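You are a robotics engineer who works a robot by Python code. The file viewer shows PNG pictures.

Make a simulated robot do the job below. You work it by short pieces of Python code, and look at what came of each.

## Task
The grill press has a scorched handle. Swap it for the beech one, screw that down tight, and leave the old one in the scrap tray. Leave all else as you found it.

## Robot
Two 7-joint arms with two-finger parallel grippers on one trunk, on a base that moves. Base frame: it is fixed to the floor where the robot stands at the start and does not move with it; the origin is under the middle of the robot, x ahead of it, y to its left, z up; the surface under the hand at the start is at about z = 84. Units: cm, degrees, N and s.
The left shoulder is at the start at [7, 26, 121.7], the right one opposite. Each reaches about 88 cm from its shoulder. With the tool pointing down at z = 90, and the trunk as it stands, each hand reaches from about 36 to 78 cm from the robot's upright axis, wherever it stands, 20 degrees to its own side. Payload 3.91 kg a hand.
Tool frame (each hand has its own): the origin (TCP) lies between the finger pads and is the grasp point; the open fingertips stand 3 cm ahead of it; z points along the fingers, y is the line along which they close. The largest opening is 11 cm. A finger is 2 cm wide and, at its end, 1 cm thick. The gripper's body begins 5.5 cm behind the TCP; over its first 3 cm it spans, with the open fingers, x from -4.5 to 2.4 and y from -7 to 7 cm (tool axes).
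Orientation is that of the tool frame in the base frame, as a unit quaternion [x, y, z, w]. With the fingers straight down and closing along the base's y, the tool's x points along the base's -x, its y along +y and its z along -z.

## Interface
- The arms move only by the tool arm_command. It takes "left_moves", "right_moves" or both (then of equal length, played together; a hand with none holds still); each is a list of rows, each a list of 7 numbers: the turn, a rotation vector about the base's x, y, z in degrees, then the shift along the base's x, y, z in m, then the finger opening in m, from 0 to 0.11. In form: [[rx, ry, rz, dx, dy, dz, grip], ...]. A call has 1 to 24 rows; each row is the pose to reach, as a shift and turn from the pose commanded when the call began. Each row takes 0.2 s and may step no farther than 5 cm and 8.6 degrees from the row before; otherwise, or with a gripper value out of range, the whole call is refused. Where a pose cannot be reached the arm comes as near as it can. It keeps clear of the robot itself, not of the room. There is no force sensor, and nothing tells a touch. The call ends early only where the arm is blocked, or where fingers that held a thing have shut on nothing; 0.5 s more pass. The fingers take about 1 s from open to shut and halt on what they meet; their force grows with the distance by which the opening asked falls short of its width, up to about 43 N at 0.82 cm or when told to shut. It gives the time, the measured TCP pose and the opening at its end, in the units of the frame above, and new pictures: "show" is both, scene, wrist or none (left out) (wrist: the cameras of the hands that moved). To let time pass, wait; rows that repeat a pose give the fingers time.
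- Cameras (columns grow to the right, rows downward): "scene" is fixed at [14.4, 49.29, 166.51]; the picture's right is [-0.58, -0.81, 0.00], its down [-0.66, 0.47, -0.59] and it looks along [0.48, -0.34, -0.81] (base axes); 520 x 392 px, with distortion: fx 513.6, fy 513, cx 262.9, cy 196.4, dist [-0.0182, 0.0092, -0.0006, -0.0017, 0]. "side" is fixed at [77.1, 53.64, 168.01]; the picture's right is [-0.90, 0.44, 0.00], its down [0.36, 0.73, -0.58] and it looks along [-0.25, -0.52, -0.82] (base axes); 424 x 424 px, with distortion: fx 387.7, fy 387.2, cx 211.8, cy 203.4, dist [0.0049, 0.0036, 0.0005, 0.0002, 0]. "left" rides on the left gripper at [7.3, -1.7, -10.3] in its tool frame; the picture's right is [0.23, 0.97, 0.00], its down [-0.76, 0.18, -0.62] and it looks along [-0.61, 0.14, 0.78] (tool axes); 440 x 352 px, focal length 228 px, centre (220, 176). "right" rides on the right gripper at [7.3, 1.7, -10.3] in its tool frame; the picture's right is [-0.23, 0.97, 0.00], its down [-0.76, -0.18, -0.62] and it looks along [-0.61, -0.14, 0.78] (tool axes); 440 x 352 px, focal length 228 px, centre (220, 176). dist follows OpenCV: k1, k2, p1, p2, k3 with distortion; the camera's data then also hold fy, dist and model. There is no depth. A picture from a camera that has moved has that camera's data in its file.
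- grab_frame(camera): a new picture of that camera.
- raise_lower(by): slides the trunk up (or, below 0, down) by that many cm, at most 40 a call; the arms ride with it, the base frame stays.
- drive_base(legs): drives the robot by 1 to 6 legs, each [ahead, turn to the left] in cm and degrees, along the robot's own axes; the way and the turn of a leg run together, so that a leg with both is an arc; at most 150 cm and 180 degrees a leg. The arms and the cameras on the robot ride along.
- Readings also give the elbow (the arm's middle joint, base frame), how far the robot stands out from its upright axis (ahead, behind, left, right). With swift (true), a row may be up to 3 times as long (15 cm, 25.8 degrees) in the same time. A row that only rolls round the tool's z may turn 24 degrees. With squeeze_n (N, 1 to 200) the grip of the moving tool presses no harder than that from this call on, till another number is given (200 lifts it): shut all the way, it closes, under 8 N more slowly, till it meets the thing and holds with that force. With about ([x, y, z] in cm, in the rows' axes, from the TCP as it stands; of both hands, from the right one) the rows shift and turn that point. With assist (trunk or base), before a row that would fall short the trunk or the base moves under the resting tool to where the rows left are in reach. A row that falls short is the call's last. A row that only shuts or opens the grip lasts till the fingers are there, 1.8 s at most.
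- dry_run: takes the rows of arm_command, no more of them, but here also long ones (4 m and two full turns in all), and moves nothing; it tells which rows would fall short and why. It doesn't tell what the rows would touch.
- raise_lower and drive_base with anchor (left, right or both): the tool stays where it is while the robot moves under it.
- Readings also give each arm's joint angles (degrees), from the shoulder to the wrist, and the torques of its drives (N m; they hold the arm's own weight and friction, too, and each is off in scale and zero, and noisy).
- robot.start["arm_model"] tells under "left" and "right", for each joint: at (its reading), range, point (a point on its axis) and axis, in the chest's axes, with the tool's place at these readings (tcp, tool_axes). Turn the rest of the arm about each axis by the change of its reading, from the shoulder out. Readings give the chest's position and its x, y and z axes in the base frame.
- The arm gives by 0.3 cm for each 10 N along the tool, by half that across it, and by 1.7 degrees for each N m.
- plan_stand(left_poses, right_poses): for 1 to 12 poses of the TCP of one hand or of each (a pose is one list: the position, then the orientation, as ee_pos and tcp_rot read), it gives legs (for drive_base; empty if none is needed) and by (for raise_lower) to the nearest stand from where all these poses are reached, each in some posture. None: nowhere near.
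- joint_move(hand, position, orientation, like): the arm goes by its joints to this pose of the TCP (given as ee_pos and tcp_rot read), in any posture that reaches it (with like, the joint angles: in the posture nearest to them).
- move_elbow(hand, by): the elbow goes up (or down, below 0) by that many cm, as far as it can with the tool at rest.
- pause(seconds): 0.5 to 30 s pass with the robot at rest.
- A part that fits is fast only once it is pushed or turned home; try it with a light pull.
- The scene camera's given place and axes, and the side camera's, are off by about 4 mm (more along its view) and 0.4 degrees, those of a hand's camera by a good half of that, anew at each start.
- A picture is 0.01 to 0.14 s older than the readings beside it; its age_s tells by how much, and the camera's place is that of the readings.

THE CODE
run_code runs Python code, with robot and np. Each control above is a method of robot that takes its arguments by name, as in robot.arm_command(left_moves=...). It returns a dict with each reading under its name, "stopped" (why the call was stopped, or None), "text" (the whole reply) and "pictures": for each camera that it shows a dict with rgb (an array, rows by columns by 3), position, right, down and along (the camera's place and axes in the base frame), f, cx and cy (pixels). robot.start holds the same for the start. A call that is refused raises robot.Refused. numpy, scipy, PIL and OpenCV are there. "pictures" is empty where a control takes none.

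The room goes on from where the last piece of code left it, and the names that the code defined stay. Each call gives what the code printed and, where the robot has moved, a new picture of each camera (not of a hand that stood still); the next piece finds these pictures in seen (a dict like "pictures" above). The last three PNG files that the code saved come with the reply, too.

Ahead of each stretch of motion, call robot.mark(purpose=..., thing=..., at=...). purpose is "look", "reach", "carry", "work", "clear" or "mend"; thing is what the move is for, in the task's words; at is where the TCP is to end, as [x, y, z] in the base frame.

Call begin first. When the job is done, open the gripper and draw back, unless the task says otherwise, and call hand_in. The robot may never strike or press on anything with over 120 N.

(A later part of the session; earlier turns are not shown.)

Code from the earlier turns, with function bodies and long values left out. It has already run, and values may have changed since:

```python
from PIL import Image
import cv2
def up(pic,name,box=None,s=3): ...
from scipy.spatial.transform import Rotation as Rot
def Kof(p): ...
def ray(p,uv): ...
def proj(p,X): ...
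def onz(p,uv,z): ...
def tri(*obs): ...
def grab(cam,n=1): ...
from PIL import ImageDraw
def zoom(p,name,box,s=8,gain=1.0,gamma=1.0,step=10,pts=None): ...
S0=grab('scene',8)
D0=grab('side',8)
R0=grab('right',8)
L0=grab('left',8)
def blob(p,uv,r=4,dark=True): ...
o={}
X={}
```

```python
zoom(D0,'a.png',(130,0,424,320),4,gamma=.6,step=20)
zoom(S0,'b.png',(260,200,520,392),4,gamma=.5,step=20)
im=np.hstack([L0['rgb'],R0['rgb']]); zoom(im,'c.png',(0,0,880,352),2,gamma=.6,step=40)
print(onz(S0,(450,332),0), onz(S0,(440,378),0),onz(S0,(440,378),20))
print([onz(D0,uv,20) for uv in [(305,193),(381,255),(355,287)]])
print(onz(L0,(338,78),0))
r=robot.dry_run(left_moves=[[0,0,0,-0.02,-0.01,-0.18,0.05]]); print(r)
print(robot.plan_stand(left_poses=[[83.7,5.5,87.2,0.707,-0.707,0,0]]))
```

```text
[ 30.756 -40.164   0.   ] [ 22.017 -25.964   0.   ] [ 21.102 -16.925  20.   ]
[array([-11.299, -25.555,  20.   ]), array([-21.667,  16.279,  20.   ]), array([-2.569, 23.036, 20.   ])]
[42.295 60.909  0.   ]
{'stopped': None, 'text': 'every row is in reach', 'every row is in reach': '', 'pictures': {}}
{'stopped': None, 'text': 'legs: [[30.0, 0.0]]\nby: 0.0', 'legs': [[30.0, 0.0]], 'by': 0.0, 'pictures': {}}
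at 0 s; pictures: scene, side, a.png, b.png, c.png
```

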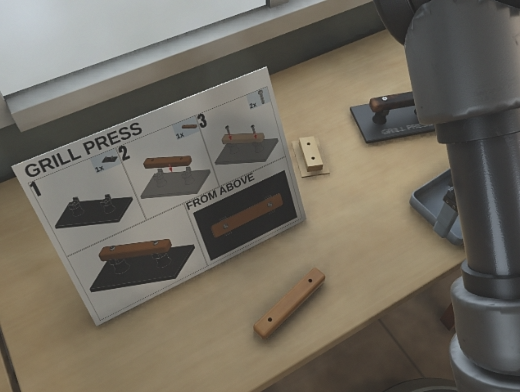

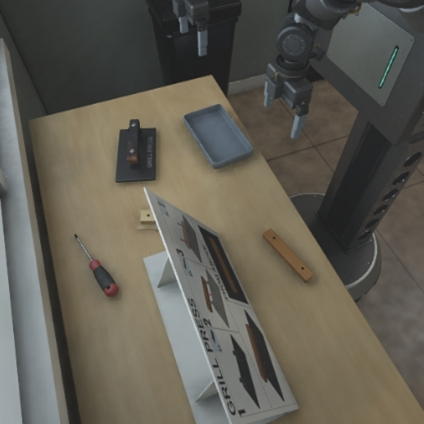

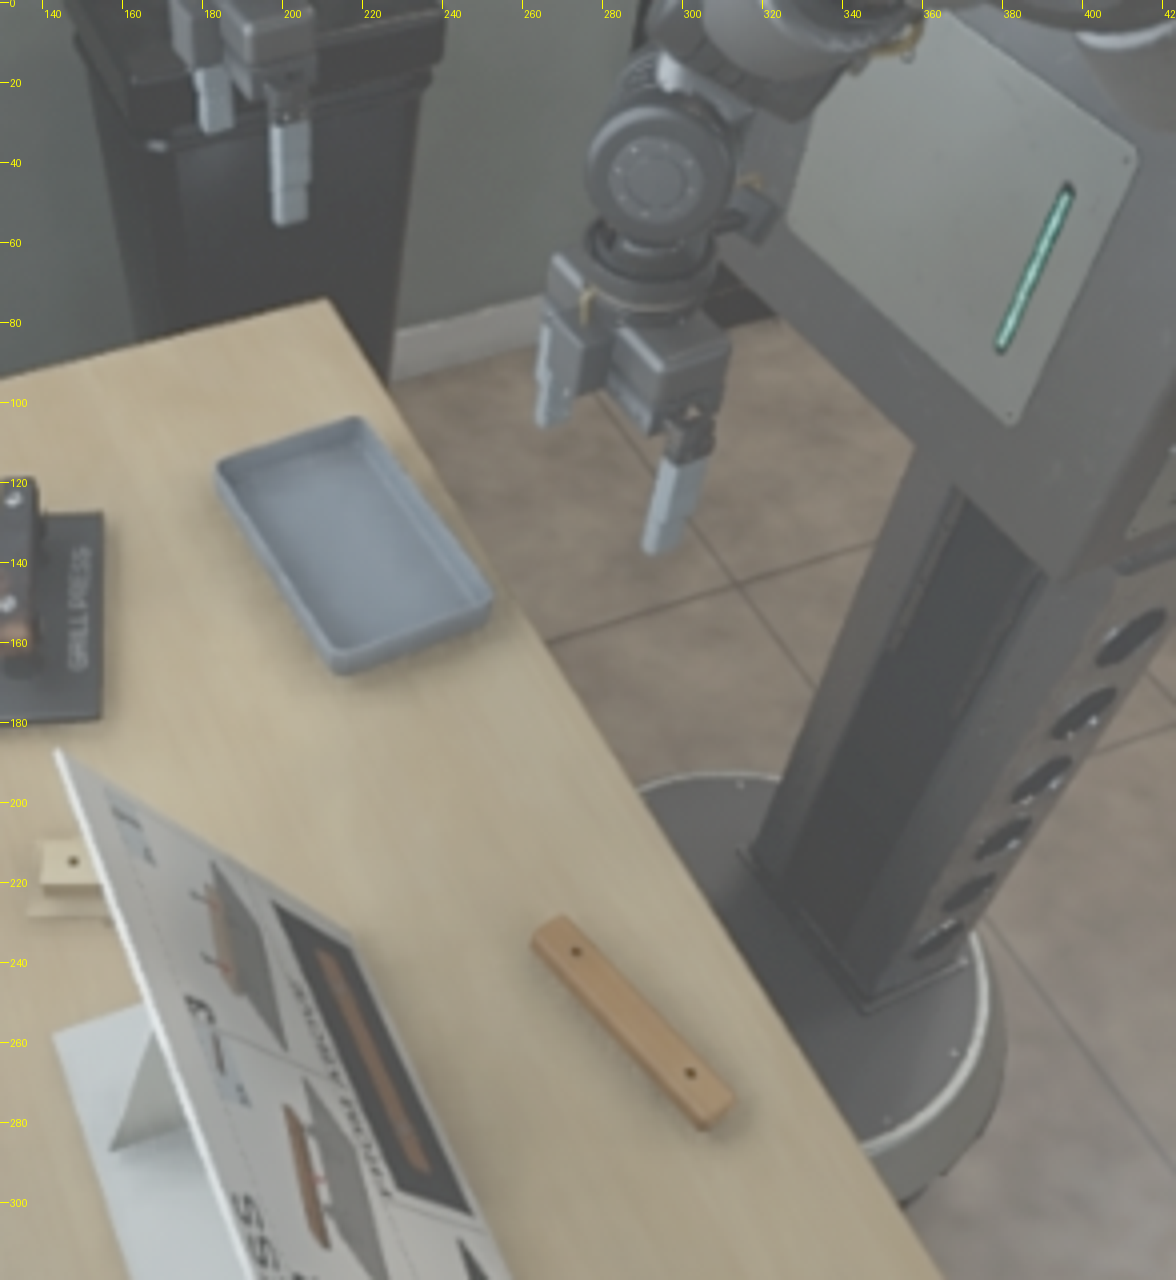

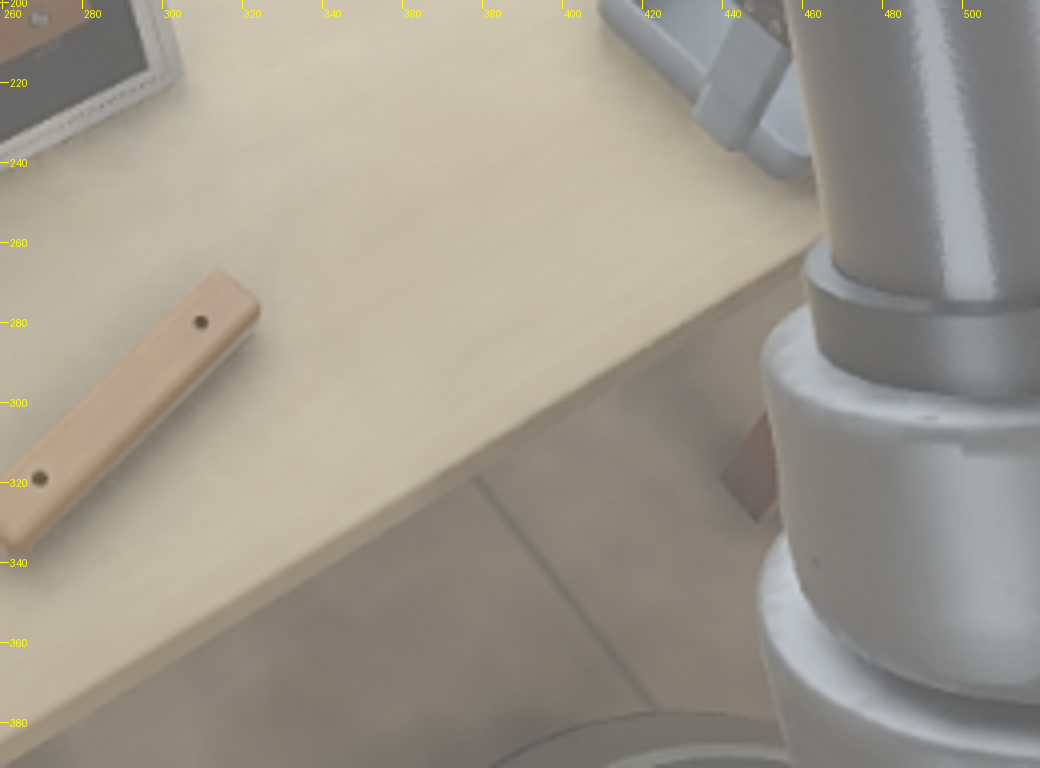

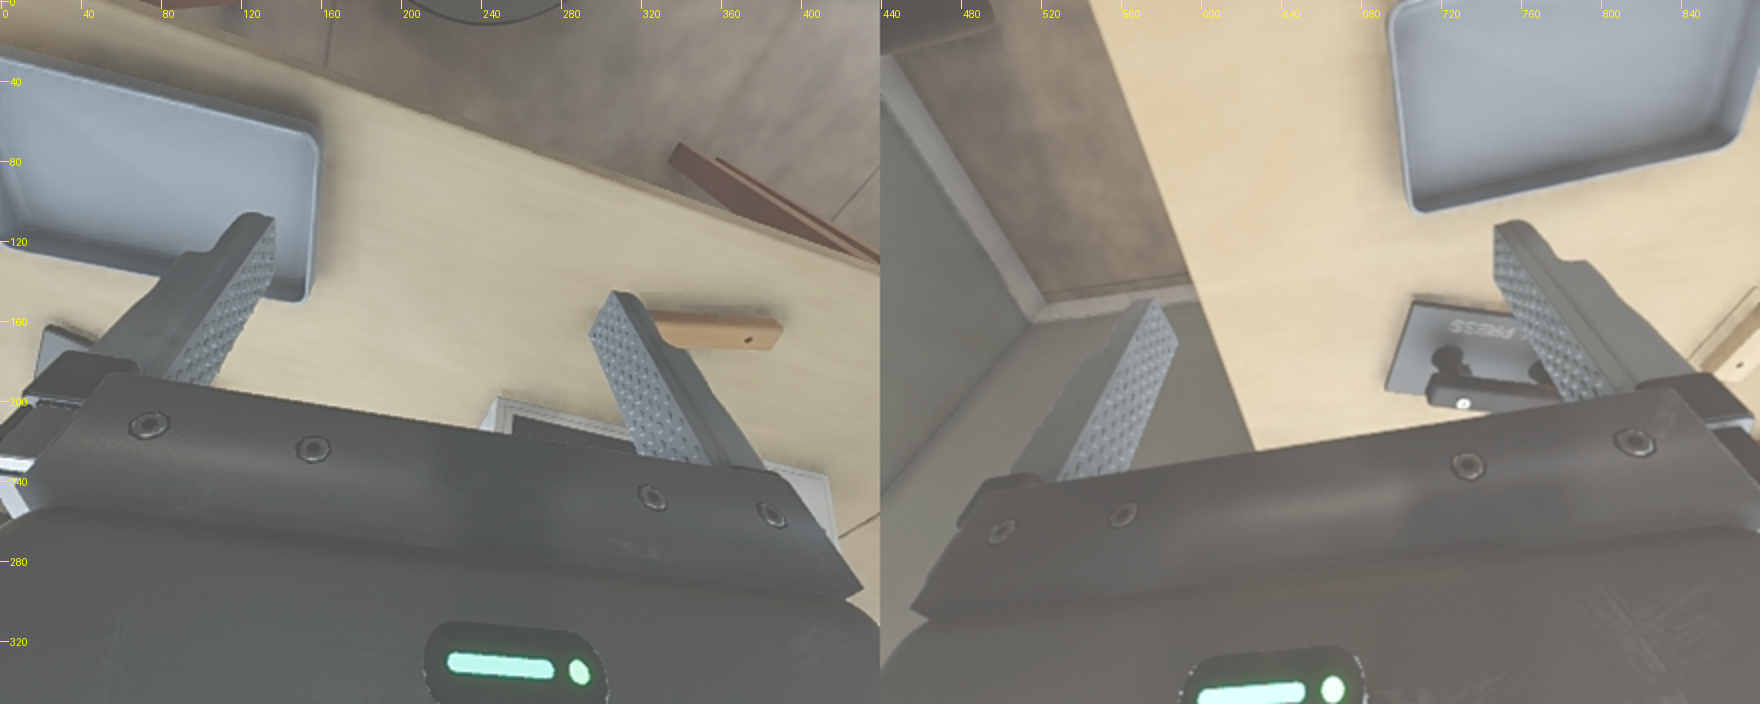

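```python
AM=robot.start['arm_model']
def rodr(a,t):
    a=a/np.linalg.norm(a);K=np.array([[0,-a[2],a[1]],[a[2],0,-a[0]],[-a[1],a[0],0]]);return np.eye(3)+np.sin(t)*K+(1-np.cos(t))*K@K
AMn={h:{k:np.array(v,float) for k,v in AM[h].items()} for h in AM}
def fk(h,q,base=(0,0,0,0)):
    m=AMn[h];R=rodr(np.array([0,0,1.]),np.radians(base[2]));t=np.array([base[0],base[1],121.75+base[3]]);pts=[];axs=[]
    for i in range(7):
        p=m['point'][i];a=m['axis'][i];pts.append(R@p+t);axs.append(R@a)
        Ri=rodr(a,np.radians(q[i]-m['at'][i]));t=t+R@(p-Ri@p);R=R@Ri
    return R@m['tcp']+t,R@m['tool_axes'].T,np.array(pts),np.array(axs)
def ik(h,p,R,q0,base=(0,0,0,0),it=60):
    q=np.array(q0,float);rg=AMn[h]['range']
    for k in range(it):
        pp,RR,pts,axs=fk(h,q,base)
        e=np.r_[p-pp,30*Rot.from_matrix(R@RR.T).as_rotvec()]
        if np.linalg.norm(e)<0.02:break
        J=np.vstack([np.cross(axs,pp-pts).T,30*axs.T])
        free=np.ones(7)
        for _ in range(2):
            Jf=J*free
            dq=np.degrees(Jf.T@np.linalg.solve(Jf@Jf.T+1.0*np.eye(6),e))
            free=free*~(((q<=rg[:,0]+1e-6)&(dq<0))|((q>=rg[:,1]-1e-6)&(dq>0)))
        dq*=min(1,20/max(1e-9,abs(dq).max()));q=np.clip(q+dq,rg[:,0],rg[:,1])
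    return q,np.linalg.norm(e)
def Rzx(z,x):
    z=np.array(z,float);z/=np.linalg.norm(z);x=np.array(x,float);x=x-z*(x@z);x/=np.linalg.norm(x);return np.stack([x,np.cross(z,x),z],1)
def RV(ax,deg): return rodr(np.array(ax,float),np.radians(deg))
Z=np.array([0,0,1.])
RD=np.diag([-1.,1,-1])
def unit(v): v=np.array(v,float); return v/np.linalg.norm(v)
rng=np.random.default_rng(0)
def allik(h,p,R,base,n=30):
    rg=AMn[h]['range'];out=[]
    for i in range(n):
        q,e=ik(h,np.array(p,float),R,rng.uniform(rg[:,0],rg[:,1]),base)
        if e<0.05: out.append(q)
    return out
ca,cb=np.array([54.1,10.5,84.3]),np.array([69,9.3,111.]);cd=np.array([3.3,42,0])
CARD=np.array([ca+(cb-ca)*s+cd*t for s in np.linspace(0,1,16) for t in np.linspace(0,1,22)])
def segd(P,a,b):
    t=np.clip((P-a)@(b-a)/((b-a)@(b-a)),0,1);return np.linalg.norm(P-a-np.outer(t,b-a),axis=1).min()
def carddist(h,q,base):
    p,R,pts,_=fk(h,q,base);return min(segd(CARD,pts[1],pts[3]),segd(CARD,pts[3],pts[5]),segd(CARD,pts[4],pts[5]),segd(CARD,pts[5],p-5.5*R[:,2]))
dtip=unit([85.9-82.1,-5.2-14.4,0]); dside=np.cross(Z,dtip)
print(dtip,dside)
def Rpick(tx,ty):
    R=Rzx(-Z*np.cos(np.radians(tx))-dtip*np.sin(np.radians(tx)),dtip)
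    return RV(dtip,ty)@R
print(Rpick(25,10))
for base in [(12,-8,-20,0),(15,-7,-20,0),(13,-9,-25,0),(20,-5,-10,0)]:
    for tx,ty in [(25,10),(25,0)]:
        sol=allik('left',[83.6,5,87.2],Rpick(tx,ty),base,16)
        print(base,tx,ty,len(sol))
        for q in sorted(sol,key=lambda q:fk('left',q,base)[2][3][1])[::3]: print('   ',q.round(),fk('left',q,base)[2][3].round(),round(carddist('left',q,base),1))
```

```text
[ 0.19  -0.982  0.   ] [ 0.982  0.19  -0.   ]
[[ 0.245 -0.967  0.074]
 [-0.876 -0.187  0.445]
 [-0.416 -0.174 -0.893]]
(12, -8, -20, 0) 25 10 6
    [ 96. -17. 134.  68.  28.  38. -34.] [ 59.  -7. 123.] 14.8
    [ 99. -15. 146.  69.  14.  39. -43.] [ 60.  -6. 125.] 14.4
(12, -8, -20, 0) 25 0 4
    [ 95. -10. 139.  57.  33.  50. -35.] [ 61.  -3. 123.] 13.2
    [  87.    4. -147.   28.  -80.   35. -125.] [ 63.   2. 117.] 9.1
(15, -7, -20, 0) 25 10 1
    [  94.   13. -133.   63.  -77.    9.  -99.] [ 68.   9. 123.] 8.1
(15, -7, -20, 0) 25 0 4
    [ 80. -16.  87.  46.  84.  18.   2.] [ 62.  -5. 115.] 13.4
    [  94.    9. -141.   51.  -76.   26. -110.] [ 67.   6. 122.] 8.8
(13, -9, -25, 0) 25 10 10
    [ 75. -19.  80.  68.  75.   8.  -8.] [ 59. -12. 113.] 16.9
    [ 70. -17.  67.  64.  84.  -1.  -3.] [ 59. -11. 110.] 16.7
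    [102. -10. 147.  80.  10.  32. -47.] [ 62.  -9. 127.] 15.9
    [  92.   25. -125.   64.  -82.    1. -102.] [ 68.   9. 121.] 7.3
(13, -9, -25, 0) 25 0 8
    [ 90. -11. 116.  64.  57.  35. -23.] [ 62.  -9. 120.] 15.9
    [101.  -6. 147.  72.  17.  44. -49.] [ 64.  -6. 126.] 15.4
    [  97.   18. -147.   59.  -70.   27. -106.] [ 68.   5. 123.] 10.2
(20, -5, -10, 0) 25 10 1
    [  94.   -2. -133.   59.  -78.   12.  -97.] [ 68.   9. 122.] 7.7
(20, -5, -10, 0) 25 0 2
    [  94.   -8. -147.   50.  -72.   34. -104.] [ 67.   6. 122.] 8.8
at 0 s; pictures: none, as the robot has not moved
```

```python
import time
def margin(h,q,n=6):
    rg=AMn[h]['range'];return np.minimum(q-rg[:,0],rg[:,1]-q)[:n].min()
def selfmotion(h,p,R,q0,base,n=40,st=4):
    out=[q0]
    for sg in (1,-1):
        q=q0.copy();prev=None
        for k in range(n):
            pp,RR,pts,axs=fk(h,q,base);J=np.vstack([np.cross(axs,pp-pts).T,30*axs.T]);v=np.linalg.svd(J)[2][-1]
            if prev is None: v=v*sg*np.sign(v[np.argmax(abs(v))])
            elif v@prev<0: v=-v
            prev=v;q2,e=ik(h,p,R,q+st*v,base,8)
            if e>.05 or margin(h,q2,7)<0.01: break
            q=q2;out.append(q)
    return out
def best(h,p,R,base,seeds):
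    res=[]
    for s in seeds:
        q,e=ik(h,np.array(p,float),R,s,base)
        if e<.05:
            c=selfmotion(h,np.array(p,float),R,q,base,25,6);q=max(c,key=lambda q:margin(h,q));res.append(q)
        else: res.append(None)
    return res
hax=unit([3.8,10.2,0]); hn=np.cross(hax,Z)
def Rlean(t): return Rzx(-Z*np.cos(np.radians(t))-hax*np.sin(np.radians(t)),hax)
tasks=[('left','pick',[83.6,5,87.2],Rpick(25,8)),('left','pick0',[83.6,5,87.2],Rpick(10,10)),('left','s1',[65,-18.6,95],Rlean(20)),('left','s2',[61.2,-28.6,95],Rlean(20)),('left','hold',[66,-15,92],Rlean(45)),('left','blk',[67.8,-.8,90],RV(Z,80)@Rlean(20)),('left','tray',[40,-20,88],RV(Z,20)@Rlean(20)),('left','beech',[42,23,88],RV(Z,30)@Rlean(20)),('right','s1',[65,-18.6,107],RD),('right','s2',[61.2,-28.6,107],RD)]
sv={h:AMn[h]['range'].copy() for h in AMn}
for h in AMn: AMn[h]['range'][6]=[-999,999]
t0=time.time()
for base in [(13,-9,-25,0),(13,-12,-12,0),(16,-10,-15,0),(20,-7,-15,0),(16,-10,-15,10)]:
    print(base)
    for h,n,p,R in tasks:
        rs=best(h,p,R,base,[AMn[h]['at'],[60,30,60,80,60,30,0] if h=='left' else [60,30,-60,80,-60,30,0],[60,30,-60,80,-60,30,0] if h=='left' else [60,30,60,80,60,30,0]])
        print('  ',h,n,[None if q is None else (q.round().astype(int).tolist(),round(margin(h,q))) for q in rs])
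for h in AMn: AMn[h]['range']=sv[h]
print(time.time()-t0)
```

```text
(13, -9, -25, 0)
   left pick [([96, 22, -136, 65, -76, 10, -101], 8), ([99, -13, 137, 78, 24, 33, -40], 10), ([96, 22, -137, 66, -75, 11, -100], 9)]
   left pick0 [([99, 35, -130, 80, -65, 2, -98], 17), ([100, -11, 132, 85, 36, 15, -41], 12), ([98, 36, -128, 80, -67, 1, -99], 17)]
   left s1 [([103, 30, -115, 108, -49, 8, -277], 32), None, ([102, 30, -113, 108, -51, 7, 83], 33)]
   left s2 [([101, 15, -111, 99, -50, 7, -269], 34), None, ([101, 15, -112, 99, -49, 8, 91], 35)]
   left hold [([73, 50, -86, 106, -46, 11, -300], 38), ([105, -9, 143, 102, 82, -1, 98], 2), ([74, 50, -87, 106, -45, 11, 60], 38)]
   left blk [([93, 51, -110, 128, -67, -28, -203], 16), ([111, -19, 140, 128, 49, -27, 166], 4), ([93, 51, -110, 128, -67, -28, 157], 16)]
   left tray [([110, -16, -139, 138, -27, -39, -205], 6), None, ([109, -16, -138, 138, -29, -39, 155], 6)]
   left beech [None, None, None]
   right s1 [None, None, None]
   right s2 [None, ([120, -7, -115, 82, -65, 33, 155], 16), None]
(13, -12, -12, 0)
   left pick [([90, 1, -140, 38, -76, 20, -117], 7), ([79, -18, 84, 36, 78, 17, 7], 5), ([90, 2, -140, 38, -76, 20, -117], 7)]
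   left pick0 [([95, 17, -128, 62, -66, 8, -109], 18), ([100, -17, 139, 71, 32, 25, -41], 6), ([95, 17, -128, 62, -65, 8, -109], 19)]
   left s1 [([101, 16, -113, 97, -50, 14, -285], 34), None, ([102, 16, -114, 97, -49, 14, 76], 33)]
   left s2 [([97, 3, -106, 88, -55, 12, -280], 26), None, ([96, 3, -104, 88, -57, 11, 80], 26)]
   left hold [([83, 34, -100, 95, -40, 20, -303], 44), ([104, -18, 147, 88, 82, 3, 108], 0), ([83, 34, -100, 95, -40, 20, 57], 44)]
   left blk [([99, 36, -119, 118, -55, -22, -212], 26), None, ([98, 36, -118, 118, -56, -22, 148], 26)]
   left tray [([102, -11, -126, 133, -41, -32, -218], 11), None, ([102, -11, -126, 133, -40, -32, 142], 11)]
   left beech [([49, 101, -87, 144, -42, -13, -308], 0), ([147, 63, 140, 143, 1, -16, 44], 1), ([-30, 116, -41, 143, -2, -16, 44], 1)]
   right s1 [None, ([118, -10, -112, 77, -69, 32, 165], 13), None]
   right s2 [None, ([125, 5, -122, 99, -57, 30, 172], 25), None]
(16, -10, -15, 0)
   left pick [([95, 9, -136, 60, -75, 13, -102], 9), None, ([95, 9, -136, 60, -75, 13, -103], 9)]
   left pick0 [([97, 23, -126, 76, -67, 2, -100], 17), None, ([97, 23, -126, 76, -67, 2, -100], 17)]
   left s1 [([103, 17, -114, 104, -47, 10, -277], 33), None, ([102, 17, -113, 104, -48, 10, 83], 34)]
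   left s2 [([96, 4, -104, 94, -56, 7, -273], 27), None, ([97, 4, -104, 94, -56, 7, 87], 27)]
   left hold [([78, 37, -93, 103, -44, 12, -300], 40), ([105, -20, 147, 99, 82, -1, 102], 0), ([79, 37, -94, 103, -42, 12, 61], 41)]
   left blk [([96, 37, -114, 125, -63, -27, -202], 19), None, ([94, 38, -112, 125, -64, -27, 158], 19)]
   left tray [([95, -13, -118, 135, -56, -35, -206], 9), None, ([93, -13, -116, 135, -59, -35, 154], 9)]
   left beech [None, None, None]
   right s1 [None, ([118, -8, -110, 85, -69, 30, 168], 15), None]
   right s2 [None, ([126, 6, -120, 104, -56, 28, 173], 27), None]
(20, -7, -15, 0)
   left pick [([97, 7, -136, 71, -74, 13, -91], 10), None, ([97, 8, -135, 71, -75, 12, -92], 9)]
   left pick0 [([98, 21, -127, 85, -66, 1, -89], 18), None, ([100, 20, -130, 86, -65, 2, -88], 17)]
   left s1 [([102, 12, -112, 107, -48, 6, -270], 35), None, ([103, 12, -113, 107, -47, 6, 91], 34)]
   left s2 [([94, -1, -99, 94, -61, 3, -269], 22), None, ([93, -1, -98, 94, -62, 2, 90], 22)]
   left hold [([73, 34, -87, 109, -47, 4, -296], 35), None, ([73, 34, -86, 109, -48, 3, 64], 35)]
   left blk [([96, 29, -114, 131, -67, -30, -188], 13), None, ([94, 30, -113, 131, -69, -30, 172], 13)]
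   left tray [([83, -19, -107, 131, -77, -34, -198], 4), None, ([83, -19, -107, 131, -77, -34, 162], 4)]
   left beech [None, None, None]
   right s1 [None, ([123, -2, -113, 100, -60, 29, 178], 21), None]
   right s2 [None, ([127, 12, -119, 115, -56, 25, 176], 28), None]
(16, -10, -15, 10)
   left pick [([80, 4, -136, 41, -71, 11, -109], 11), ([64, -17, 63, 34, 79, -2, 20], 5), ([80, 5, -136, 41, -72, 11, -109], 11)]
   left pick0 [([84, 20, -124, 63, -61, -2, -105], 23), ([56, -20, 49, 55, 81, -31, 10], 3), ([84, 20, -125, 63, -61, -2, -105], 22)]
   left s1 [([88, 17, -112, 97, -48, 1, -287], 35), None, ([87, 17, -111, 96, -50, 1, 73], 34)]
   left s2 [([82, 3, -103, 86, -57, -2, -284], 26), None, ([83, 3, -103, 86, -56, -2, 76], 26)]
   left hold [([69, 34, -98, 93, -36, 11, -310], 48), ([90, -19, 143, 86, 80, -9, 105], 4), ([70, 34, -98, 93, -36, 11, 50], 48)]
   left blk [([79, 38, -113, 115, -54, -36, -217], 29), None, ([80, 37, -113, 115, -54, -36, 144], 29)]
   left tray [([69, -3, -116, 122, -63, -45, -229], 20), None, ([70, -4, -117, 122, -62, -45, 131], 19)]
   left beech [([-34, 91, -40, 135, -8, -26, -327], 9), ([73, 35, 144, 136, 79, -24, 28], 3), ([-53, 92, -22, 135, -6, -26, 33], 9)]
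   right s1 [None, ([107, -9, -113, 85, -66, 19, 169], 14), None]
   right s2 [None, ([113, 5, -122, 104, -56, 16, 173], 25), None]
3.1904680728912354
at 0 s; pictures: none, as the robot has not moved
```

```python
zoom(D0,'a.png',(0,0,140,424),3,gamma=.6,step=20)
zoom(S0,'b.png',(0,0,420,200),4,gamma=.6,step=20)
print(onz(R0,(5,35),0),onz(R0,(82,150),0),onz(R0,(155,142),0))
```

```text
[  23.189 -131.178    0.   ] [  84.732 -133.566    0.   ] [ 89.757 -87.68    0.   ]
at 0 s; pictures: a.png, b.png
```

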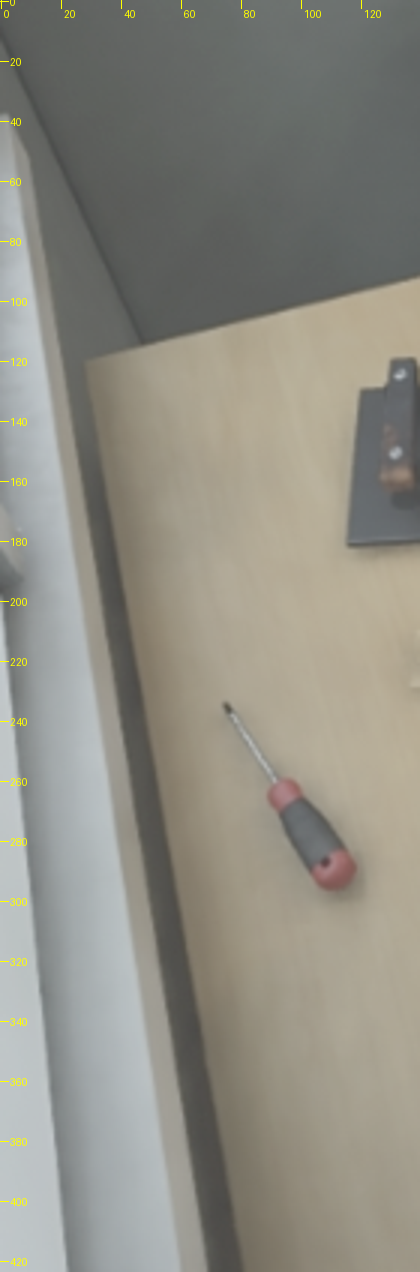

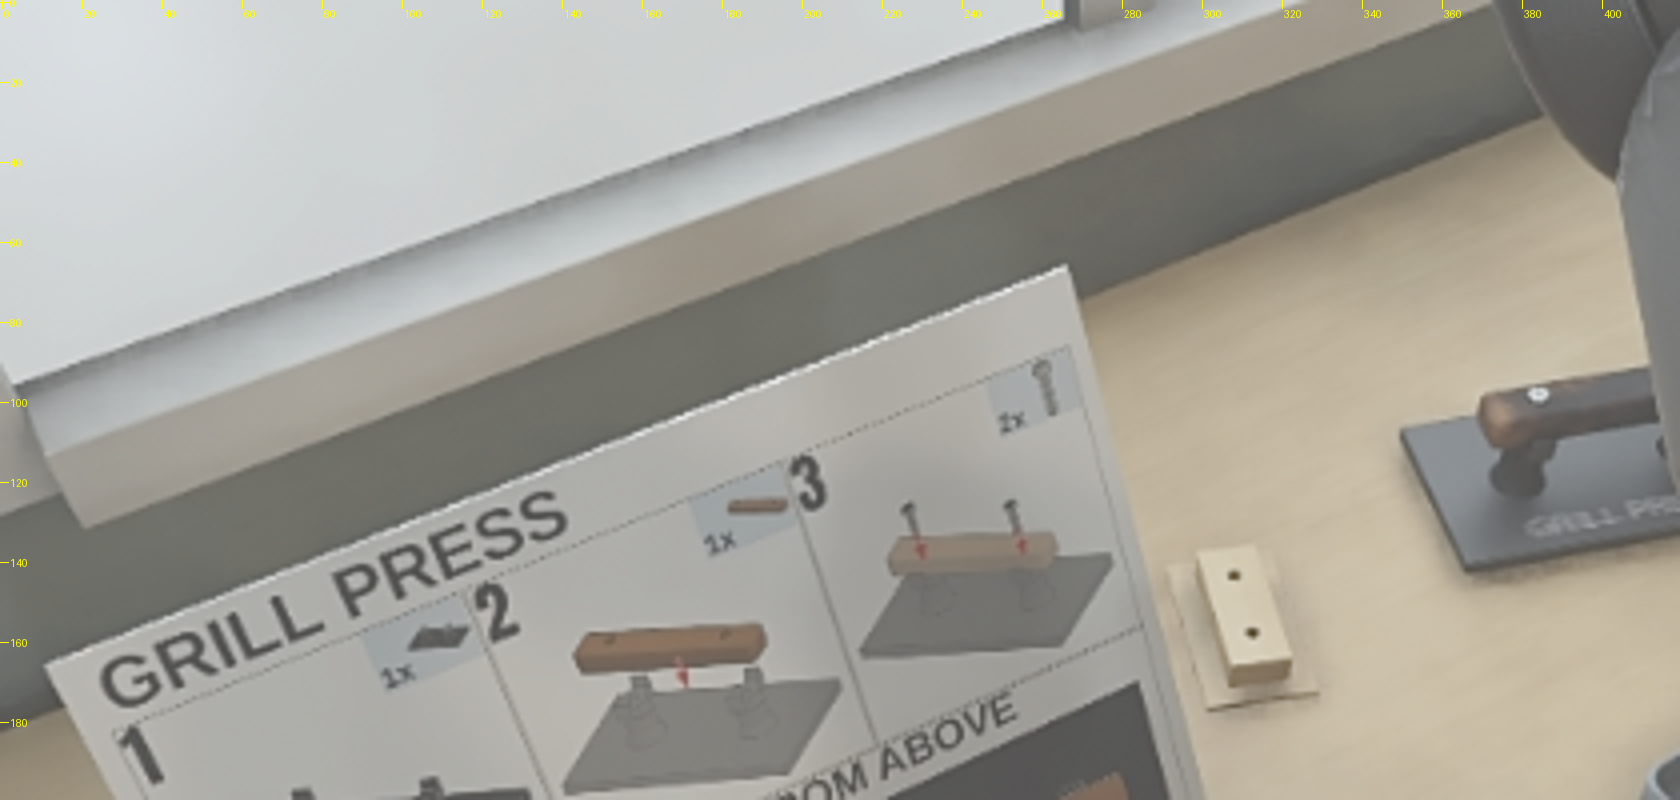

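```python
def plane(p,a,b):
    o,d1=ray(p,a);_,d2=ray(p,b);n=unit(np.cross(d1,d2));return n,n@o
def hit(p,uv,pl):
    o,d=ray(p,uv);return o+d*(pl[1]-pl[0]@o)/(pl[0]@d)
pl=plane(D0,(4,45),(60,422))
print('sill top',hit(S0,(11,113),pl),hit(S0,(326,0),pl))
pl=plane(D0,(9,52),(69,422))
print('sill bot',hit(S0,(21,131),pl),hit(S0,(372,2),pl))
for base in [(16,-10,-15,5),(16,-10,-15,10),(19,-8,-15,10),(22,-7,-15,10),(20,-3,-17,10)]:
  for tx,ty in [(20,5),(20,10),(10,5),(30,5)]:
    p=np.array([83.6,5,87.2]);R=Rpick(tx,ty)
    q,e=ik('left',p,R,AMn['left']['at'],base)
    if e>.05: print(base,tx,ty,'no');continue
    c=selfmotion('left',p,R,q,base);d=[carddist('left',k,base) for k in c];qb=max(c,key=lambda q:margin('left',q))
    print(base,tx,ty,qb.round(),'clear %.1f..%.1f best %.1f'%(min(d),max(d),carddist('left',qb,base)))
```

```text
sill top [ 95.615  47.44  100.542] [ 89.954 -21.902 100.429]
sill bot [95.547 47.415 95.877] [ 89.062 -36.191  95.068]
(16, -10, -15, 5) 20 5 [  89.   11. -132.   55.  -71.   12. -107.] clear 6.3..9.9 best 8.4
(16, -10, -15, 5) 20 10 [  90.   13. -132.   61.  -70.    5. -101.] clear 5.5..9.8 best 8.2
(16, -10, -15, 5) 10 5 [  91.   20. -128.   65.  -64.    8. -105.] clear 4.4..9.0 best 7.6
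(16, -10, -15, 5) 30 5 [  84.    1. -140.   37.  -79.   19. -114.] clear 9.8..10.7 best 10.2
(16, -10, -15, 10) 20 5 [  82.    9. -132.   45.  -69.   11. -111.] clear 6.1..10.1 best 8.9
(16, -10, -15, 10) 20 10 [  82.   11. -129.   52.  -69.    2. -106.] clear 5.0..10.1 best 8.4
(16, -10, -15, 10) 10 5 [  83.   18. -125.   57.  -63.    5. -110.] clear 3.7..9.2 best 7.7
(16, -10, -15, 10) 30 5 no
(19, -8, -15, 10) 20 5 [  84.    9. -132.   57.  -69.    8. -102.] clear 7.0..11.1 best 9.8
(19, -8, -15, 10) 20 10 [  84.   10. -132.   62.  -68.    2.  -96.] clear 6.4..10.8 best 9.4
(19, -8, -15, 10) 10 5 [  84.   19. -124.   66.  -63.    1. -102.] clear 5.3..10.3 best 9.0
(19, -8, -15, 10) 30 5 [  79.   -1. -140.   39.  -76.   16. -108.] clear 9.7..11.3 best 10.7
(22, -7, -15, 10) 20 5 [  85.   10. -132.   66.  -68.    6.  -94.] clear 8.8..12.3 best 11.1
(22, -7, -15, 10) 20 10 [  86.   11. -132.   71.  -68.   -1.  -89.] clear 8.2..11.9 best 10.6
(22, -7, -15, 10) 10 5 [  86.   19. -126.   75.  -62.   -1.  -95.] clear 7.0..11.6 best 10.4
(22, -7, -15, 10) 30 5 [  82.    1. -137.   53.  -76.   12.  -98.] clear 10.1..12.6 best 11.5
(20, -3, -17, 10) 20 5 [  84.    6. -132.   56.  -69.   10.  -97.] clear 7.6..11.1 best 9.9
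(20, -3, -17, 10) 20 10 [  84.    7. -132.   61.  -69.    4.  -91.] clear 7.1..10.8 best 9.6
(20, -3, -17, 10) 10 5 [  85.   15. -127.   68.  -62.    3.  -95.] clear 6.4..10.7 best 9.8
(20, -3, -17, 10) 30 5 [  78.   -5. -141.   35.  -78.   19. -106.] clear 9.3..10.5 best 9.9
at 0 s; pictures: none, as the robot has not moved
```

```python
print('body',hit(L0,(432,293),(np.array([1,0,0.]),31.68-2.4))-[31.68,-.96,106.81],hit(L0,(385,235),(np.array([1,0,0.]),31.68-2.4))-[31.68,-.96,106.81])
B=(21,-7,-15,10)
def Rl(az,lean,camaz=None):
    # hand leans (wrist) toward azimuth az; camera on side camaz
    a=np.array([np.cos(np.radians(az)),np.sin(np.radians(az)),0]);c=az if camaz is None else camaz
    R0=Rzx(-Z,[np.cos(np.radians(c)),np.sin(np.radians(c)),0])
    return RV(np.cross(Z,a),lean)@R0
def torel(p,R,B):
    Rb=RV(Z,B[2]);return list(Rb.T@(np.array(p,float)-[B[0],B[1],B[3]]))+list(Rot.from_matrix(Rb.T@R).as_quat())
qL0=[85,10,-130,65,-68,6,-95];qR0=[115,0,-115,100,-60,20,0]
T=[('left','pick',[83.6,5,87.7],Rpick(20,7)),('left','s1',[65,-18.6,95],Rl(195,20)),('left','s2',[61.2,-28.6,95],Rl(195,20)),('left','hold',[66.5,-14.5,92],Rl(70,62,250)),('left','b1',[67,-.8,90],Rl(205,20)),('left','b2',[63,1.5,90],Rl(205,20)),('left','old',[63,-23.6,93],Rl(250,0)),('left','tray',[40,-20,88],Rl(270,0)),('left','beech',[42,23,88],Rl(280,0)),('right','s1',[65,-18.6,107],Rl(0,0)),('right','s2',[61.2,-28.6,107],Rl(0,0))]
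Q={}
for h,n,p,R in T:
    q=best(h,p,R,B,[qL0 if h=='left' else qR0])[0];Q[h,n]=q
    print(h,n,None if q is None else (q.round(),round(margin(h,q)),round(carddist(h,q,B),1)),robot.plan_stand(**{h+'_poses':[torel(p,R,B)]})['text'].replace('\n',' '))
```

```text
body [-2.4    5.339  7.383] [-2.4    5.088  5.506]
left pick (array([  86.,   10., -131.,   66.,  -69.,    4.,  -94.]), 15, np.float64(10.7)) legs: [] by: -10.0
left s1 (array([  93.,  -13., -120.,   97.,  -75.,  -14., -128.]), 9, np.float64(24.2)) legs: [] by: 0.0
left s2 None legs: [[0.0, -90.0], [7.5, 0.0], [0.0, 90.0]] by: 0.0
left hold (array([  54.,   35.,  -85.,   94.,  -31.,   16., -138.]), 50, np.float64(0.6)) legs: [] by: 0.0
left b1 (array([  90.,    6., -133.,  116.,  -69.,  -28., -119.]), 14, np.float64(10.6)) legs: [] by: 0.0
left b2 (array([  88.,    5., -134.,  125.,  -74.,  -33., -108.]), 10, np.float64(9.4)) legs: [] by: 0.0
left old (array([  86.,  -10., -112.,   83.,  -69.,   -1.,  -91.]), 13, np.float64(20.6)) legs: [] by: 0.0
left tray (array([  69.,  -23., -113.,  106.,  -82.,  -23.,  -33.]), 0, np.float64(21.1)) legs: [] by: 0.0
left beech None legs: [] by: 10.0
right s1 (array([ 109.,   -2., -113.,  102.,  -63.,   14.,   -2.]), 21, np.float64(28.2)) legs: [] by: 0.0
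right s2 (array([ 113.,   12., -119.,  117.,  -59.,   10.,   -3.]), 25, np.float64(38.7)) legs: [] by: 0.0
at 0 s; pictures: scene, side
```

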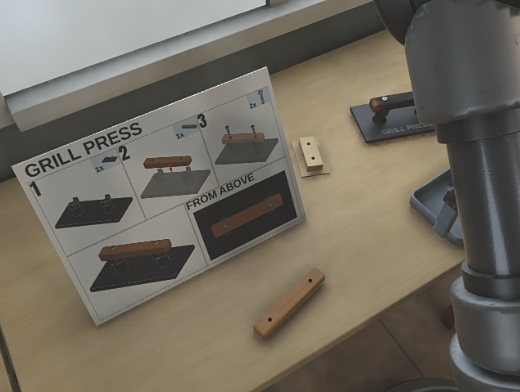

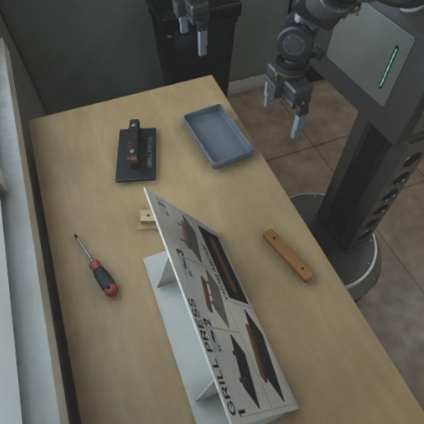

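```python
T=[('left','pick',[83.6,5,87.7],Rpick(20,7)),('left','s1',[65,-18.6,95],Rl(150,15,160)),('left','s2',[61.2,-28.6,95],Rl(150,15,160)),('left','s2v',[61.2,-28.6,95],Rl(180,0)),('left','b2',[63,1.5,90],Rl(205,15)),('left','old',[63,-23.6,93],Rl(250,0)),('left','tray',[40.5,-20,88],Rl(90,15,270)),('left','beech',[42,23,88],Rl(280,0)),('right','s1',[65,-18.6,107],Rl(0,0))]
for b in [(16,-11,-15),(18,-10,-15),(18,-10,-20),(16,-11,-19),(14,-12,-15),(20,-9,-18)]:
  for tz in (5,12,19):
    B=b+(tz,);row=[]
    for h,n,p,R in T:
        q=best(h,p,R,B,[qL0 if h=='left' else qR0])[0]
        row.append(n+':'+('--' if q is None else '%d'%margin(h,q)+('/%.0f'%carddist(h,q,B) if n=='pick' else '')))
    print(B,' '.join(row))
```

```text
(16, -11, -15, 5) pick:13/9 s1:18 s2:14 s2v:12 b2:16 old:19 tray:14 beech:-- s1:13
(16, -11, -15, 12) pick:15/9 s1:6 s2:9 s2v:12 b2:17 old:19 tray:18 beech:6 s1:13
(16, -11, -15, 19) pick:3/10 s1:-- s2:4 s2v:9 b2:21 old:18 tray:24 beech:19 s1:12
(18, -10, -15, 5) pick:13/9 s1:24 s2:12 s2v:11 b2:15 old:17 tray:9 beech:-- s1:15
(18, -10, -15, 12) pick:16/10 s1:13 s2:9 s2v:10 b2:15 old:17 tray:15 beech:4 s1:15
(18, -10, -15, 19) pick:19/4 s1:2 s2:4 s2v:8 b2:19 old:17 tray:22 beech:17 s1:14
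(18, -10, -20, 5) pick:13/10 s1:23 s2:16 s2v:16 b2:10 old:22 tray:11 beech:-- s1:10
(18, -10, -20, 12) pick:16/11 s1:23 s2:16 s2v:16 b2:14 old:21 tray:16 beech:4 s1:10
(18, -10, -20, 19) pick:18/11 s1:6 s2:12 s2v:15 b2:19 old:21 tray:24 beech:16 s1:9
(16, -11, -19, 5) pick:14/9 s1:25 s2:18 s2v:17 b2:14 old:23 tray:13 beech:-- s1:8
(16, -11, -19, 12) pick:15/10 s1:11 s2:16 s2v:16 b2:17 old:22 tray:19 beech:5 s1:8
(16, -11, -19, 19) pick:19/10 s1:-- s2:10 s2v:16 b2:21 old:22 tray:27 beech:18 s1:7
(14, -12, -15, 5) pick:12/8 s1:7 s2:13 s2v:14 b2:16 old:20 tray:15 beech:-- s1:10
(14, -12, -15, 12) pick:15/9 s1:-- s2:9 s2v:13 b2:18 old:19 tray:21 beech:8 s1:10
(14, -12, -15, 19) pick:-- s1:-- s2:5 s2v:9 b2:22 old:19 tray:27 beech:21 s1:9
(20, -9, -18, 5) pick:13/11 s1:25 s2:12 s2v:12 b2:9 old:19 tray:6 beech:-- s1:15
(20, -9, -18, 12) pick:15/11 s1:24 s2:12 s2v:12 b2:14 old:18 tray:12 beech:2 s1:14
(20, -9, -18, 19) pick:19/11 s1:11 s2:8 s2v:11 b2:17 old:18 tray:20 beech:15 s1:13
at 0 s; pictures: none, as the robot has not moved
```

```python
B=(19,-9.5,-17,15)
qpick=best('left',[83.6,5,87.7],Rpick(20,7),B,[qL0])[0]
qRs=best('right',[65,-18.6,110],Rl(0,0),B,[qR0])[0];print(qpick,qRs)
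def hoposes(G,d,n,tx=20,sg=1):
    zl=-n*np.cos(np.radians(tx))-d*np.sin(np.radians(tx));RL=Rzx(zl,d);pL=G-2.2*zl
    RR=Rzx(d,sg*np.cross(n,d));pR=G-4.7*d
    return pL,RL,pR,RR
res=[];t0=time.time()
while time.time()-t0<25:
    G=rng.uniform([52,-32,104],[72,-10,128]);d=unit(rng.normal(size=3));
    if d[2]>0: d[2]*=-1
    n=unit(np.cross(d,rng.normal(size=3)))
    pL,RL,pR,RR=hoposes(G,d,n)
    ql,e=ik('left',pL,RL,qpick,B,25)
    if e>.05 or margin('left',ql,7)<10:continue
    qr,e=ik('right',pR,RR,qRs,B,25)
    if e>.05 or margin('right',qr,7)<10:continue
    qr2,e=ik('right',pR-10*d,RR,qr,B,25)
    if e>.05 or margin('right',qr2,7)<6:continue
    if carddist('left',ql,B)<11: continue
    c=np.linalg.norm(ql-qpick)+np.linalg.norm((qr-qRs)[:6])
    res.append((c,G,d,n,ql,qr))
res.sort(key=lambda r:r[0]);print(len(res))
for r in res[:14]: print(round(r[0]),r[1].round(),r[2].round(2),r[3].round(2),r[4].round(),r[5].round())
```

```text
[  78.465   13.103 -130.566   55.356  -65.552    2.055 -101.71 ] [ 102.392   -8.138 -108.51    89.762  -69.752   12.362   -8.892]
21
238 [ 68. -26. 106.] [ 0.45  0.54 -0.71] [-0.58  0.78  0.23] [  9.  16. -36. 108. -14.  -9. -21.] [ 69.  35. -78. 116. -50. -20. 106.]
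248 [ 65. -20. 118.] [ 0.4   0.48 -0.78] [-0.51  0.82  0.24] [ 15.  29. -34. 132. -19. -24.   7.] [ 90.  22. -75. 123. -70. -13. 145.]
251 [ 66. -29. 105.] [ 0.53  0.81 -0.25] [-0.85  0.51 -0.14] [ 16.  14. -71.  99.  39.  -1. -63.] [ 47.  48. -75. 109. -14.   8.  45.]
253 [ 62. -31. 117.] [ 0.52  0.71 -0.47] [-0.83  0.55 -0.08] [ 14.   7. -64. 118.  33. -19. -66.] [ 71.  56. -74. 131. -35.  -6.  79.]
255 [ 66. -11. 108.] [ 0.25  0.94 -0.25] [-0.96  0.2  -0.21] [ 14.  30. -85. 116.  71.   2. -72.] [ 51.  24. -72. 101. -30.   6.  40.]
256 [ 68. -16. 118.] [ 0.26  0.94 -0.23] [-0.96  0.23 -0.16] [ 19.  23. -76. 132.  65. -19. -91.] [ 59.  29. -64. 107. -36.   9.  55.]
261 [ 65. -14. 111.] [ 0.2   0.97 -0.17] [-0.98  0.18 -0.09] [ 13.  24. -81. 127.  71. -13. -90.] [ 50.  27. -66. 101. -34.  15.  46.]
267 [ 59. -29. 112.] [ 0.17  0.98 -0.05] [-0.69  0.08 -0.72] [ 16.  -3. -82.  79.  71.  32. -92.] [ 55.  52. -81. 106. -15.  40.   7.]
269 [ 59. -22. 105.] [ 0.38  0.85 -0.35] [-0.83  0.49  0.26] [  5.  20. -70. 126.  42. -29. -68.] [ 45.  45. -72. 120. -26.  -2.  70.]
272 [ 68. -19. 125.] [-0.07  0.68 -0.73] [0.47 0.67 0.58] [ 58.  33. -35. 104. -70.  25.  83.] [ 114.   17. -109.   93.  -32.   42. -160.]
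274 [ 53. -31. 106.] [ 0.05  0.99 -0.16] [-1.    0.05 -0.01] [  -6.  -12.  -76.   96.   68.    5. -101.] [ 50.  53. -77. 104. -31.  43.  38.]
275 [ 56. -27. 109.] [ 0.26  0.92 -0.3 ] [-0.95  0.3   0.12] [ -6.   0. -69. 121.  51. -15. -97.] [ 50.  54. -73. 121. -27.  15.  61.]
277 [ 53. -31. 114.] [ 0.37  0.93 -0.01] [-0.75  0.28 -0.6 ] [  13.    3.  -86.  100.   59.   20. -103.] [ 48.  64. -84. 123.  -1.  27.  17.]
292 [ 71. -21. 116.] [ 0.26  0.89 -0.37] [-0.25  0.44  0.86] [ 70.  32. -60. 118. -69. -20.  73.] [ 53.  22. -39.  97. -68.   6. 123.]
at 0 s; pictures: none, as the robot has not moved
```

```python
def dn(az,tilt,roll):
    a=np.array([np.cos(np.radians(az)),np.sin(np.radians(az)),0]);d=a*np.sin(np.radians(tilt))-Z*np.cos(np.radians(tilt));n=a*np.cos(np.radians(tilt))+Z*np.sin(np.radians(tilt))
    return d,RV(d,roll)@n
for G in ([62,-22,116],[66,-24,114]):
 for az,tilt,roll in [(73,45,0),(73,55,0),(60,50,0),(90,50,0),(73,50,20),(73,50,-20),(73,35,-20)]:
    d,n=dn(az,tilt,roll);pL,RL,pR,RR=hoposes(np.array(G,float),d,n,sg=-1)
    ql=best('left',pL,RL,B,[[60,35,-80,100,-40,20,80]])[0];qr=best('right',pR,RR,B,[qRs])[0]
    print(G,az,tilt,roll,None if ql is None else (ql.round(),round(carddist('left',ql,B))),None if qr is None else qr.round(),RR[:,0].round(1))
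```

```text
[62, -22, 116] 73 45 0 (array([ 53.,  34., -50., 119., -56.,   2.,  69.]), 9) [ 81.  33. -73. 121. -59.   2.  -2.] [ 1.  -0.3 -0. ]
[62, -22, 116] 73 55 0 (array([ 65.,  34., -61., 120., -59.,  -0.,  77.]), 13) [ 67.  35. -60. 121. -59.   2. -11.] [ 1.  -0.3  0. ]
[62, -22, 116] 60 50 0 (array([ 70.,  35., -70., 111., -50.,  17.,  64.]), 16) [ 67.  31. -56. 129. -69. -13.   9.] [ 0.9 -0.5  0. ]
[62, -22, 116] 90 50 0 (array([ 49.,  30., -43., 130., -67., -21.,  88.]), 8) [ 88.  33. -87. 109. -47.  22. -21.] [ 1. -0. -0.]
[62, -22, 116] 73 50 20 (array([ 77.,  34., -82., 104., -43.,  30.,  75.]), 17) [ 73.  34. -65. 121. -60.   1.  13.] [ 0.8 -0.5 -0.3]
[62, -22, 116] 73 50 -20 (array([  94.,   38., -118.,  133.,   -2.,  -27.,   70.]), 19) [ 74.  34. -67. 121. -59.   2. -26.] [ 1.  -0.1  0.3]
[62, -22, 116] 73 35 -20 (array([ 24.,  19., -18., 129., -67., -19.,  52.]), 11) [ 95.  27. -86. 119. -58.   5. -15.] [ 1.  -0.   0.2]
[66, -24, 114] 73 45 0 (array([ 61.,  35., -64., 108., -45.,   8.,  64.]), 11) [ 86.  33. -84. 111. -50.   7. -10.] [ 1.  -0.3 -0. ]
[66, -24, 114] 73 55 0 (array([ 73.,  34., -75., 109., -47.,   5.,  72.]), 16) [ 74.  37. -74. 111. -48.   8. -18.] [ 1.  -0.3  0. ]
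[66, -24, 114] 60 50 0 (array([ 80.,  33., -89., 100., -37.,  25.,  62.]), 17) [ 71.  35. -66. 120. -58.  -9.  -2.] [ 0.9 -0.5  0. ]
[66, -24, 114] 90 50 0 (array([ 52.,  31., -51., 120., -57., -18.,  78.]), 8) [  94.   30. -102.  100.  -36.   30.  -25.] [ 1. -0. -0.]
[66, -24, 114] 73 50 20 (array([ 84.,  30., -96.,  93., -33.,  37.,  74.]), 18) [ 80.  36. -80. 111. -49.   7.   6.] [ 0.8 -0.5 -0.3]
[66, -24, 114] 73 50 -20 (array([ 44.,  27., -40., 122., -62., -24.,  59.]), 8) [ 79.  35. -78. 111. -50.   7. -34.] [ 1.  -0.1  0.3]
[66, -24, 114] 73 35 -20 (array([ 28.,  22., -25., 119., -57., -15.,  44.]), 9) [ 98.  27. -97. 110. -49.   9. -23.] [ 1.  -0.   0.2]
at 0 s; pictures: none, as the robot has not moved
```

```python
ST=dict(robot.start)
def upd(r,quiet=False):
    for k,v in r.items():
        if k!='pictures': ST[k]=v
    if not quiet:
        print('t',r.get('time'),'stopped:',r.get('stopped'))
        for h in ('left','right'):
            print(' ',h,ST[h+'_ee_pos'],ST[h+'_tcp_rot'],'g',ST[h+'_grip_width'],'q',ST[h+'_joint angles'],'el',ST[h+'_elbow'])
        print('  chest',ST['chest position'])
    return r
robot.mark(purpose='reach',thing='screwdriver',at=[49,-19.7,121.8])
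r=upd(robot.raise_lower(by=15))
L1=grab('left',6);R1=grab('right',6);S1=grab('scene',6);D1=grab('side',6)
r=upd(robot.drive_base(legs=[[7.4,-42],[14.1,25]]))
print(r['text'])
```

```text
t 2.4 stopped: None
  left [31.73, -1.2, 121.59] [-0.001, 1.0, 0.001, -0.001] g 11.0 q [136.2, -7.0, -111.4, 126.5, -41.4, 22.2, -135.6] el [33.85, 18.68, 162.47]
  right [38.79, -35.73, 124.07] [0.001, 1.0, 0.002, -0.001] g 11.0 q [-30.7, 132.8, 36.6, 132.9, -62.5, 24.0, 163.4] el [23.03, -52.2, 158.81]
  chest [-0.02, 0.05, 136.61]
t 6.5 stopped: None
  left [49.38, -19.05, 121.69] [0.141, 0.99, 0.0, 0.0] g 11.0 q [136.3, -6.9, -111.3, 126.6, -41.4, 22.2, -135.6] el [56.41, -0.87, 162.62]
  right [46.49, -54.44, 124.21] [0.141, 0.99, 0.0, 0.0] g 11.0 q [-30.5, 132.9, 36.6, 132.9, -62.5, 24.1, 163.4] el [26.34, -66.09, 158.91]
  chest [19.25, -9.49, 136.76]
time: 6.5
left_ee_pos: [49.38, -19.05, 121.69]
left_tcp_rot: [0.141, 0.99, 0.0, 0.0]
left_grip_width: 11.0
left_joint angles: [136.3, -6.9, -111.3, 126.6, -41.4, 22.2, -135.6]
left_joint torques: [13.55, 6.9, 5.43, -2.1, -0.1, 0.11, 0.04]
left_elbow: [56.41, -0.87, 162.62]
right_ee_pos: [46.49, -54.44, 124.21]
right_tcp_rot: [0.141, 0.99, 0.0, 0.0]
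right_grip_width: 11.0
right_joint angles: [-30.5, 132.9, 36.6, 132.9, -62.5, 24.1, 163.4]
right_joint torques: [12.8, 9.35, 6.69, -3.51, -0.16, 0.03, -0.23]
right_elbow: [26.34, -66.09, 158.91]
trunk travel left (down, up): [-87.7, 6.3]
robot x, y, heading: [19.07, -9.54, -15.9]
stands out: [43.8, 28.4, 32.4, 60.4]
chest position: [19.25, -9.49, 136.76]
chest axes: [[0.9603, -0.2788, -0.002], [0.2788, 0.9604, -0.0004], [0.002, -0.0002, 1.0]]
at 6 s; pictures: scene, right, left, side
```

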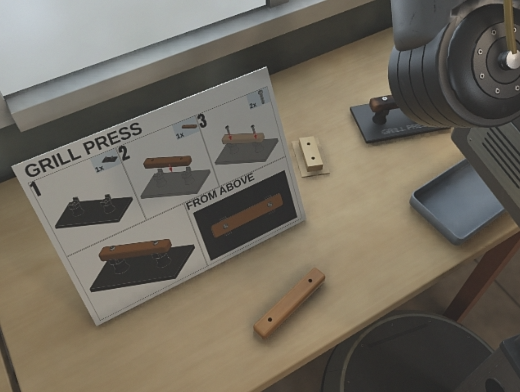

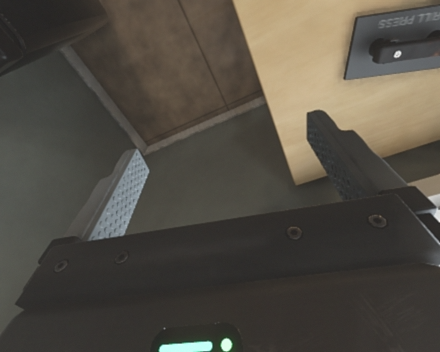

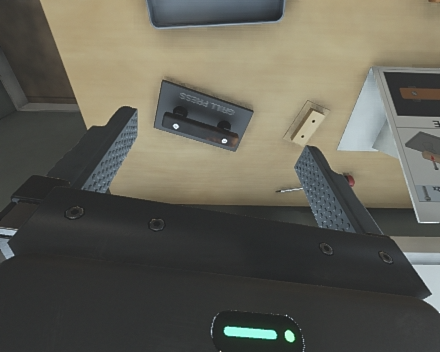

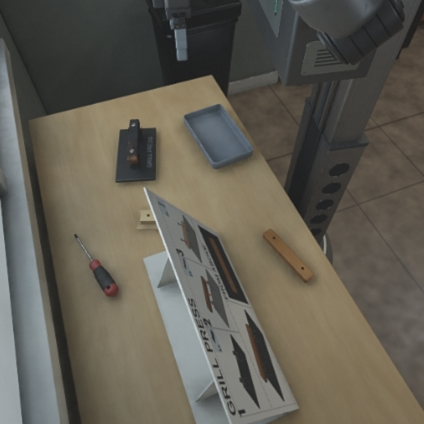

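```python
L2=grab('left',6);R2=grab('right',6);S2=grab('scene',6);D2=grab('side',6)
B=(19.15,-9.5,-16.2,15)
def meas(h): return np.array(ST[h+'_ee_pos'],float),Rot.from_quat(ST[h+'_tcp_rot']).as_matrix()
C={h:[*meas(h),11.0] for h in ('left','right')}
LOG={'left':[],'right':[]}
def interp(way,u):
    k=min(int(u),len(way)-2);t=u-k;a,b=way[k],way[k+1]
    return a[0]+(b[0]-a[0])*t,Rot.from_rotvec(Rot.from_matrix(b[1]@a[1].T).as_rotvec()*t).as_matrix()@a[1],a[2]+(b[2]-a[2])*t
def path(h,way,v=4.0,w=8.0,n=None,ease=True):
    W=[C[h]]
    for x in way: W.append([W[-1][0] if x[0] is None else np.array(x[0],float),W[-1][1] if x[1] is None else x[1],W[-1][2] if x[2] is None else x[2]])
    vs=[x[3] if len(x)>3 else v for x in way]
    L=np.array([max(np.linalg.norm(b[0]-a[0])/vv,np.degrees(Rot.from_matrix(b[1]@a[1].T).magnitude())/w,1e-3) for a,b,vv in zip(W,W[1:],vs)])
    cum=np.r_[0,np.cumsum(L)]
    if n is None: n=max(1,int(np.ceil(cum[-1]+(1 if ease and cum[-1]>1.5 else 0)-1e-6)))
    sp=np.ones(n)
    if ease and n>=3: sp[0]=sp[-1]=.5
    s=np.cumsum(sp)/sp.sum()*cum[-1]
    return [interp(W,np.interp(x,cum,np.arange(len(W)))) for x in s]
def rows(h,poses):
    p0,R0,_=C[h]
    return [[float(x) for x in (*np.degrees(Rot.from_matrix(R@R0.T).as_rotvec()),*((p-p0)/100),g/100)] for p,R,g in poses]
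def play(left=None,right=None,quiet=False,**kw):
    d={h:ps for h,ps in (('left',left),('right',right)) if ps}
    n=max(len(v) for v in d.values())
    for h in d: d[h]=d[h]+[d[h][-1]]*(n-len(d[h]))
    k=int(np.ceil(n/24));m=int(np.ceil(n/k))
    for i in range(0,n,m):
        r=robot.arm_command(**{h+'_moves':rows(h,d[h][i:i+m]) for h in d},**kw);upd(r,True)
        if r['stopped']: print('STOPPED',r['text']);raise RuntimeError('stopped')
        for h in d: C[h]=list(d[h][i:i+m][-1])
    for h in C:
        p,R=meas(h);LOG[h].append((ST['time'],C[h][0],C[h][1],p,R,ST[h+'_joint angles'],ST[h+'_joint torques'],ST['chest position']))
        if not quiet and h in d: print('t %.1f'%ST['time'],h,'cmd',C[h][0].round(2),'err',(p-C[h][0]).round(2),np.degrees(Rot.from_matrix(R@C[h][1].T).as_rotvec()).round(2),'g',ST[h+'_grip_width'],'q',ST[h+'_joint angles'],'tq',ST[h+'_joint torques'],'chest z',ST['chest position'][2])
    extra=[l for l in r['text'].split('\n') if l.split(':')[0] not in robot.start]
    if extra: print(extra)
    return r
def sim(h,poses):
    q=np.array(ST[h+'_joint angles']);o=[]
    for p,R,g in poses:
        q,e=ik(h,p,R,q,B);o.append((round(e,1),round(margin(h,q,7)),round(carddist(h,q,B))))
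    print('sim',h,len(poses),'maxerr',max(x[0] for x in o),'margin',min(x[1] for x in o),'card',min(x[2] for x in o),q.round())
    ps=poses if len(poses)<=24 else poses[::-2][::-1]
    print(robot.dry_run(**{h+'_moves':rows(h,ps)})['text'])
RP=Rpick(20,7);Gd=np.array([83.6,5.2,85.7])
pre=Gd-RP[:,2]*10.5
ps=path('left',[([72,-9,110],Rot.from_rotvec(Rot.from_matrix(RP@C['left'][1].T).as_rotvec()*.8).as_matrix()@C['left'][1],6),(pre,RP,4.6)])
sim('left',ps);print(pre)
zoom(L2,'a.png',(140,65,370,205),6,gamma=.7)
```

```text
sim left 19 maxerr 0.0 margin 0 card 17 [  94.    6. -147.   70.  -58.   16.  -86.]
every row is in reach
[83.103  1.446 95.493]
at 6 s; pictures: scene, side, a.png
```

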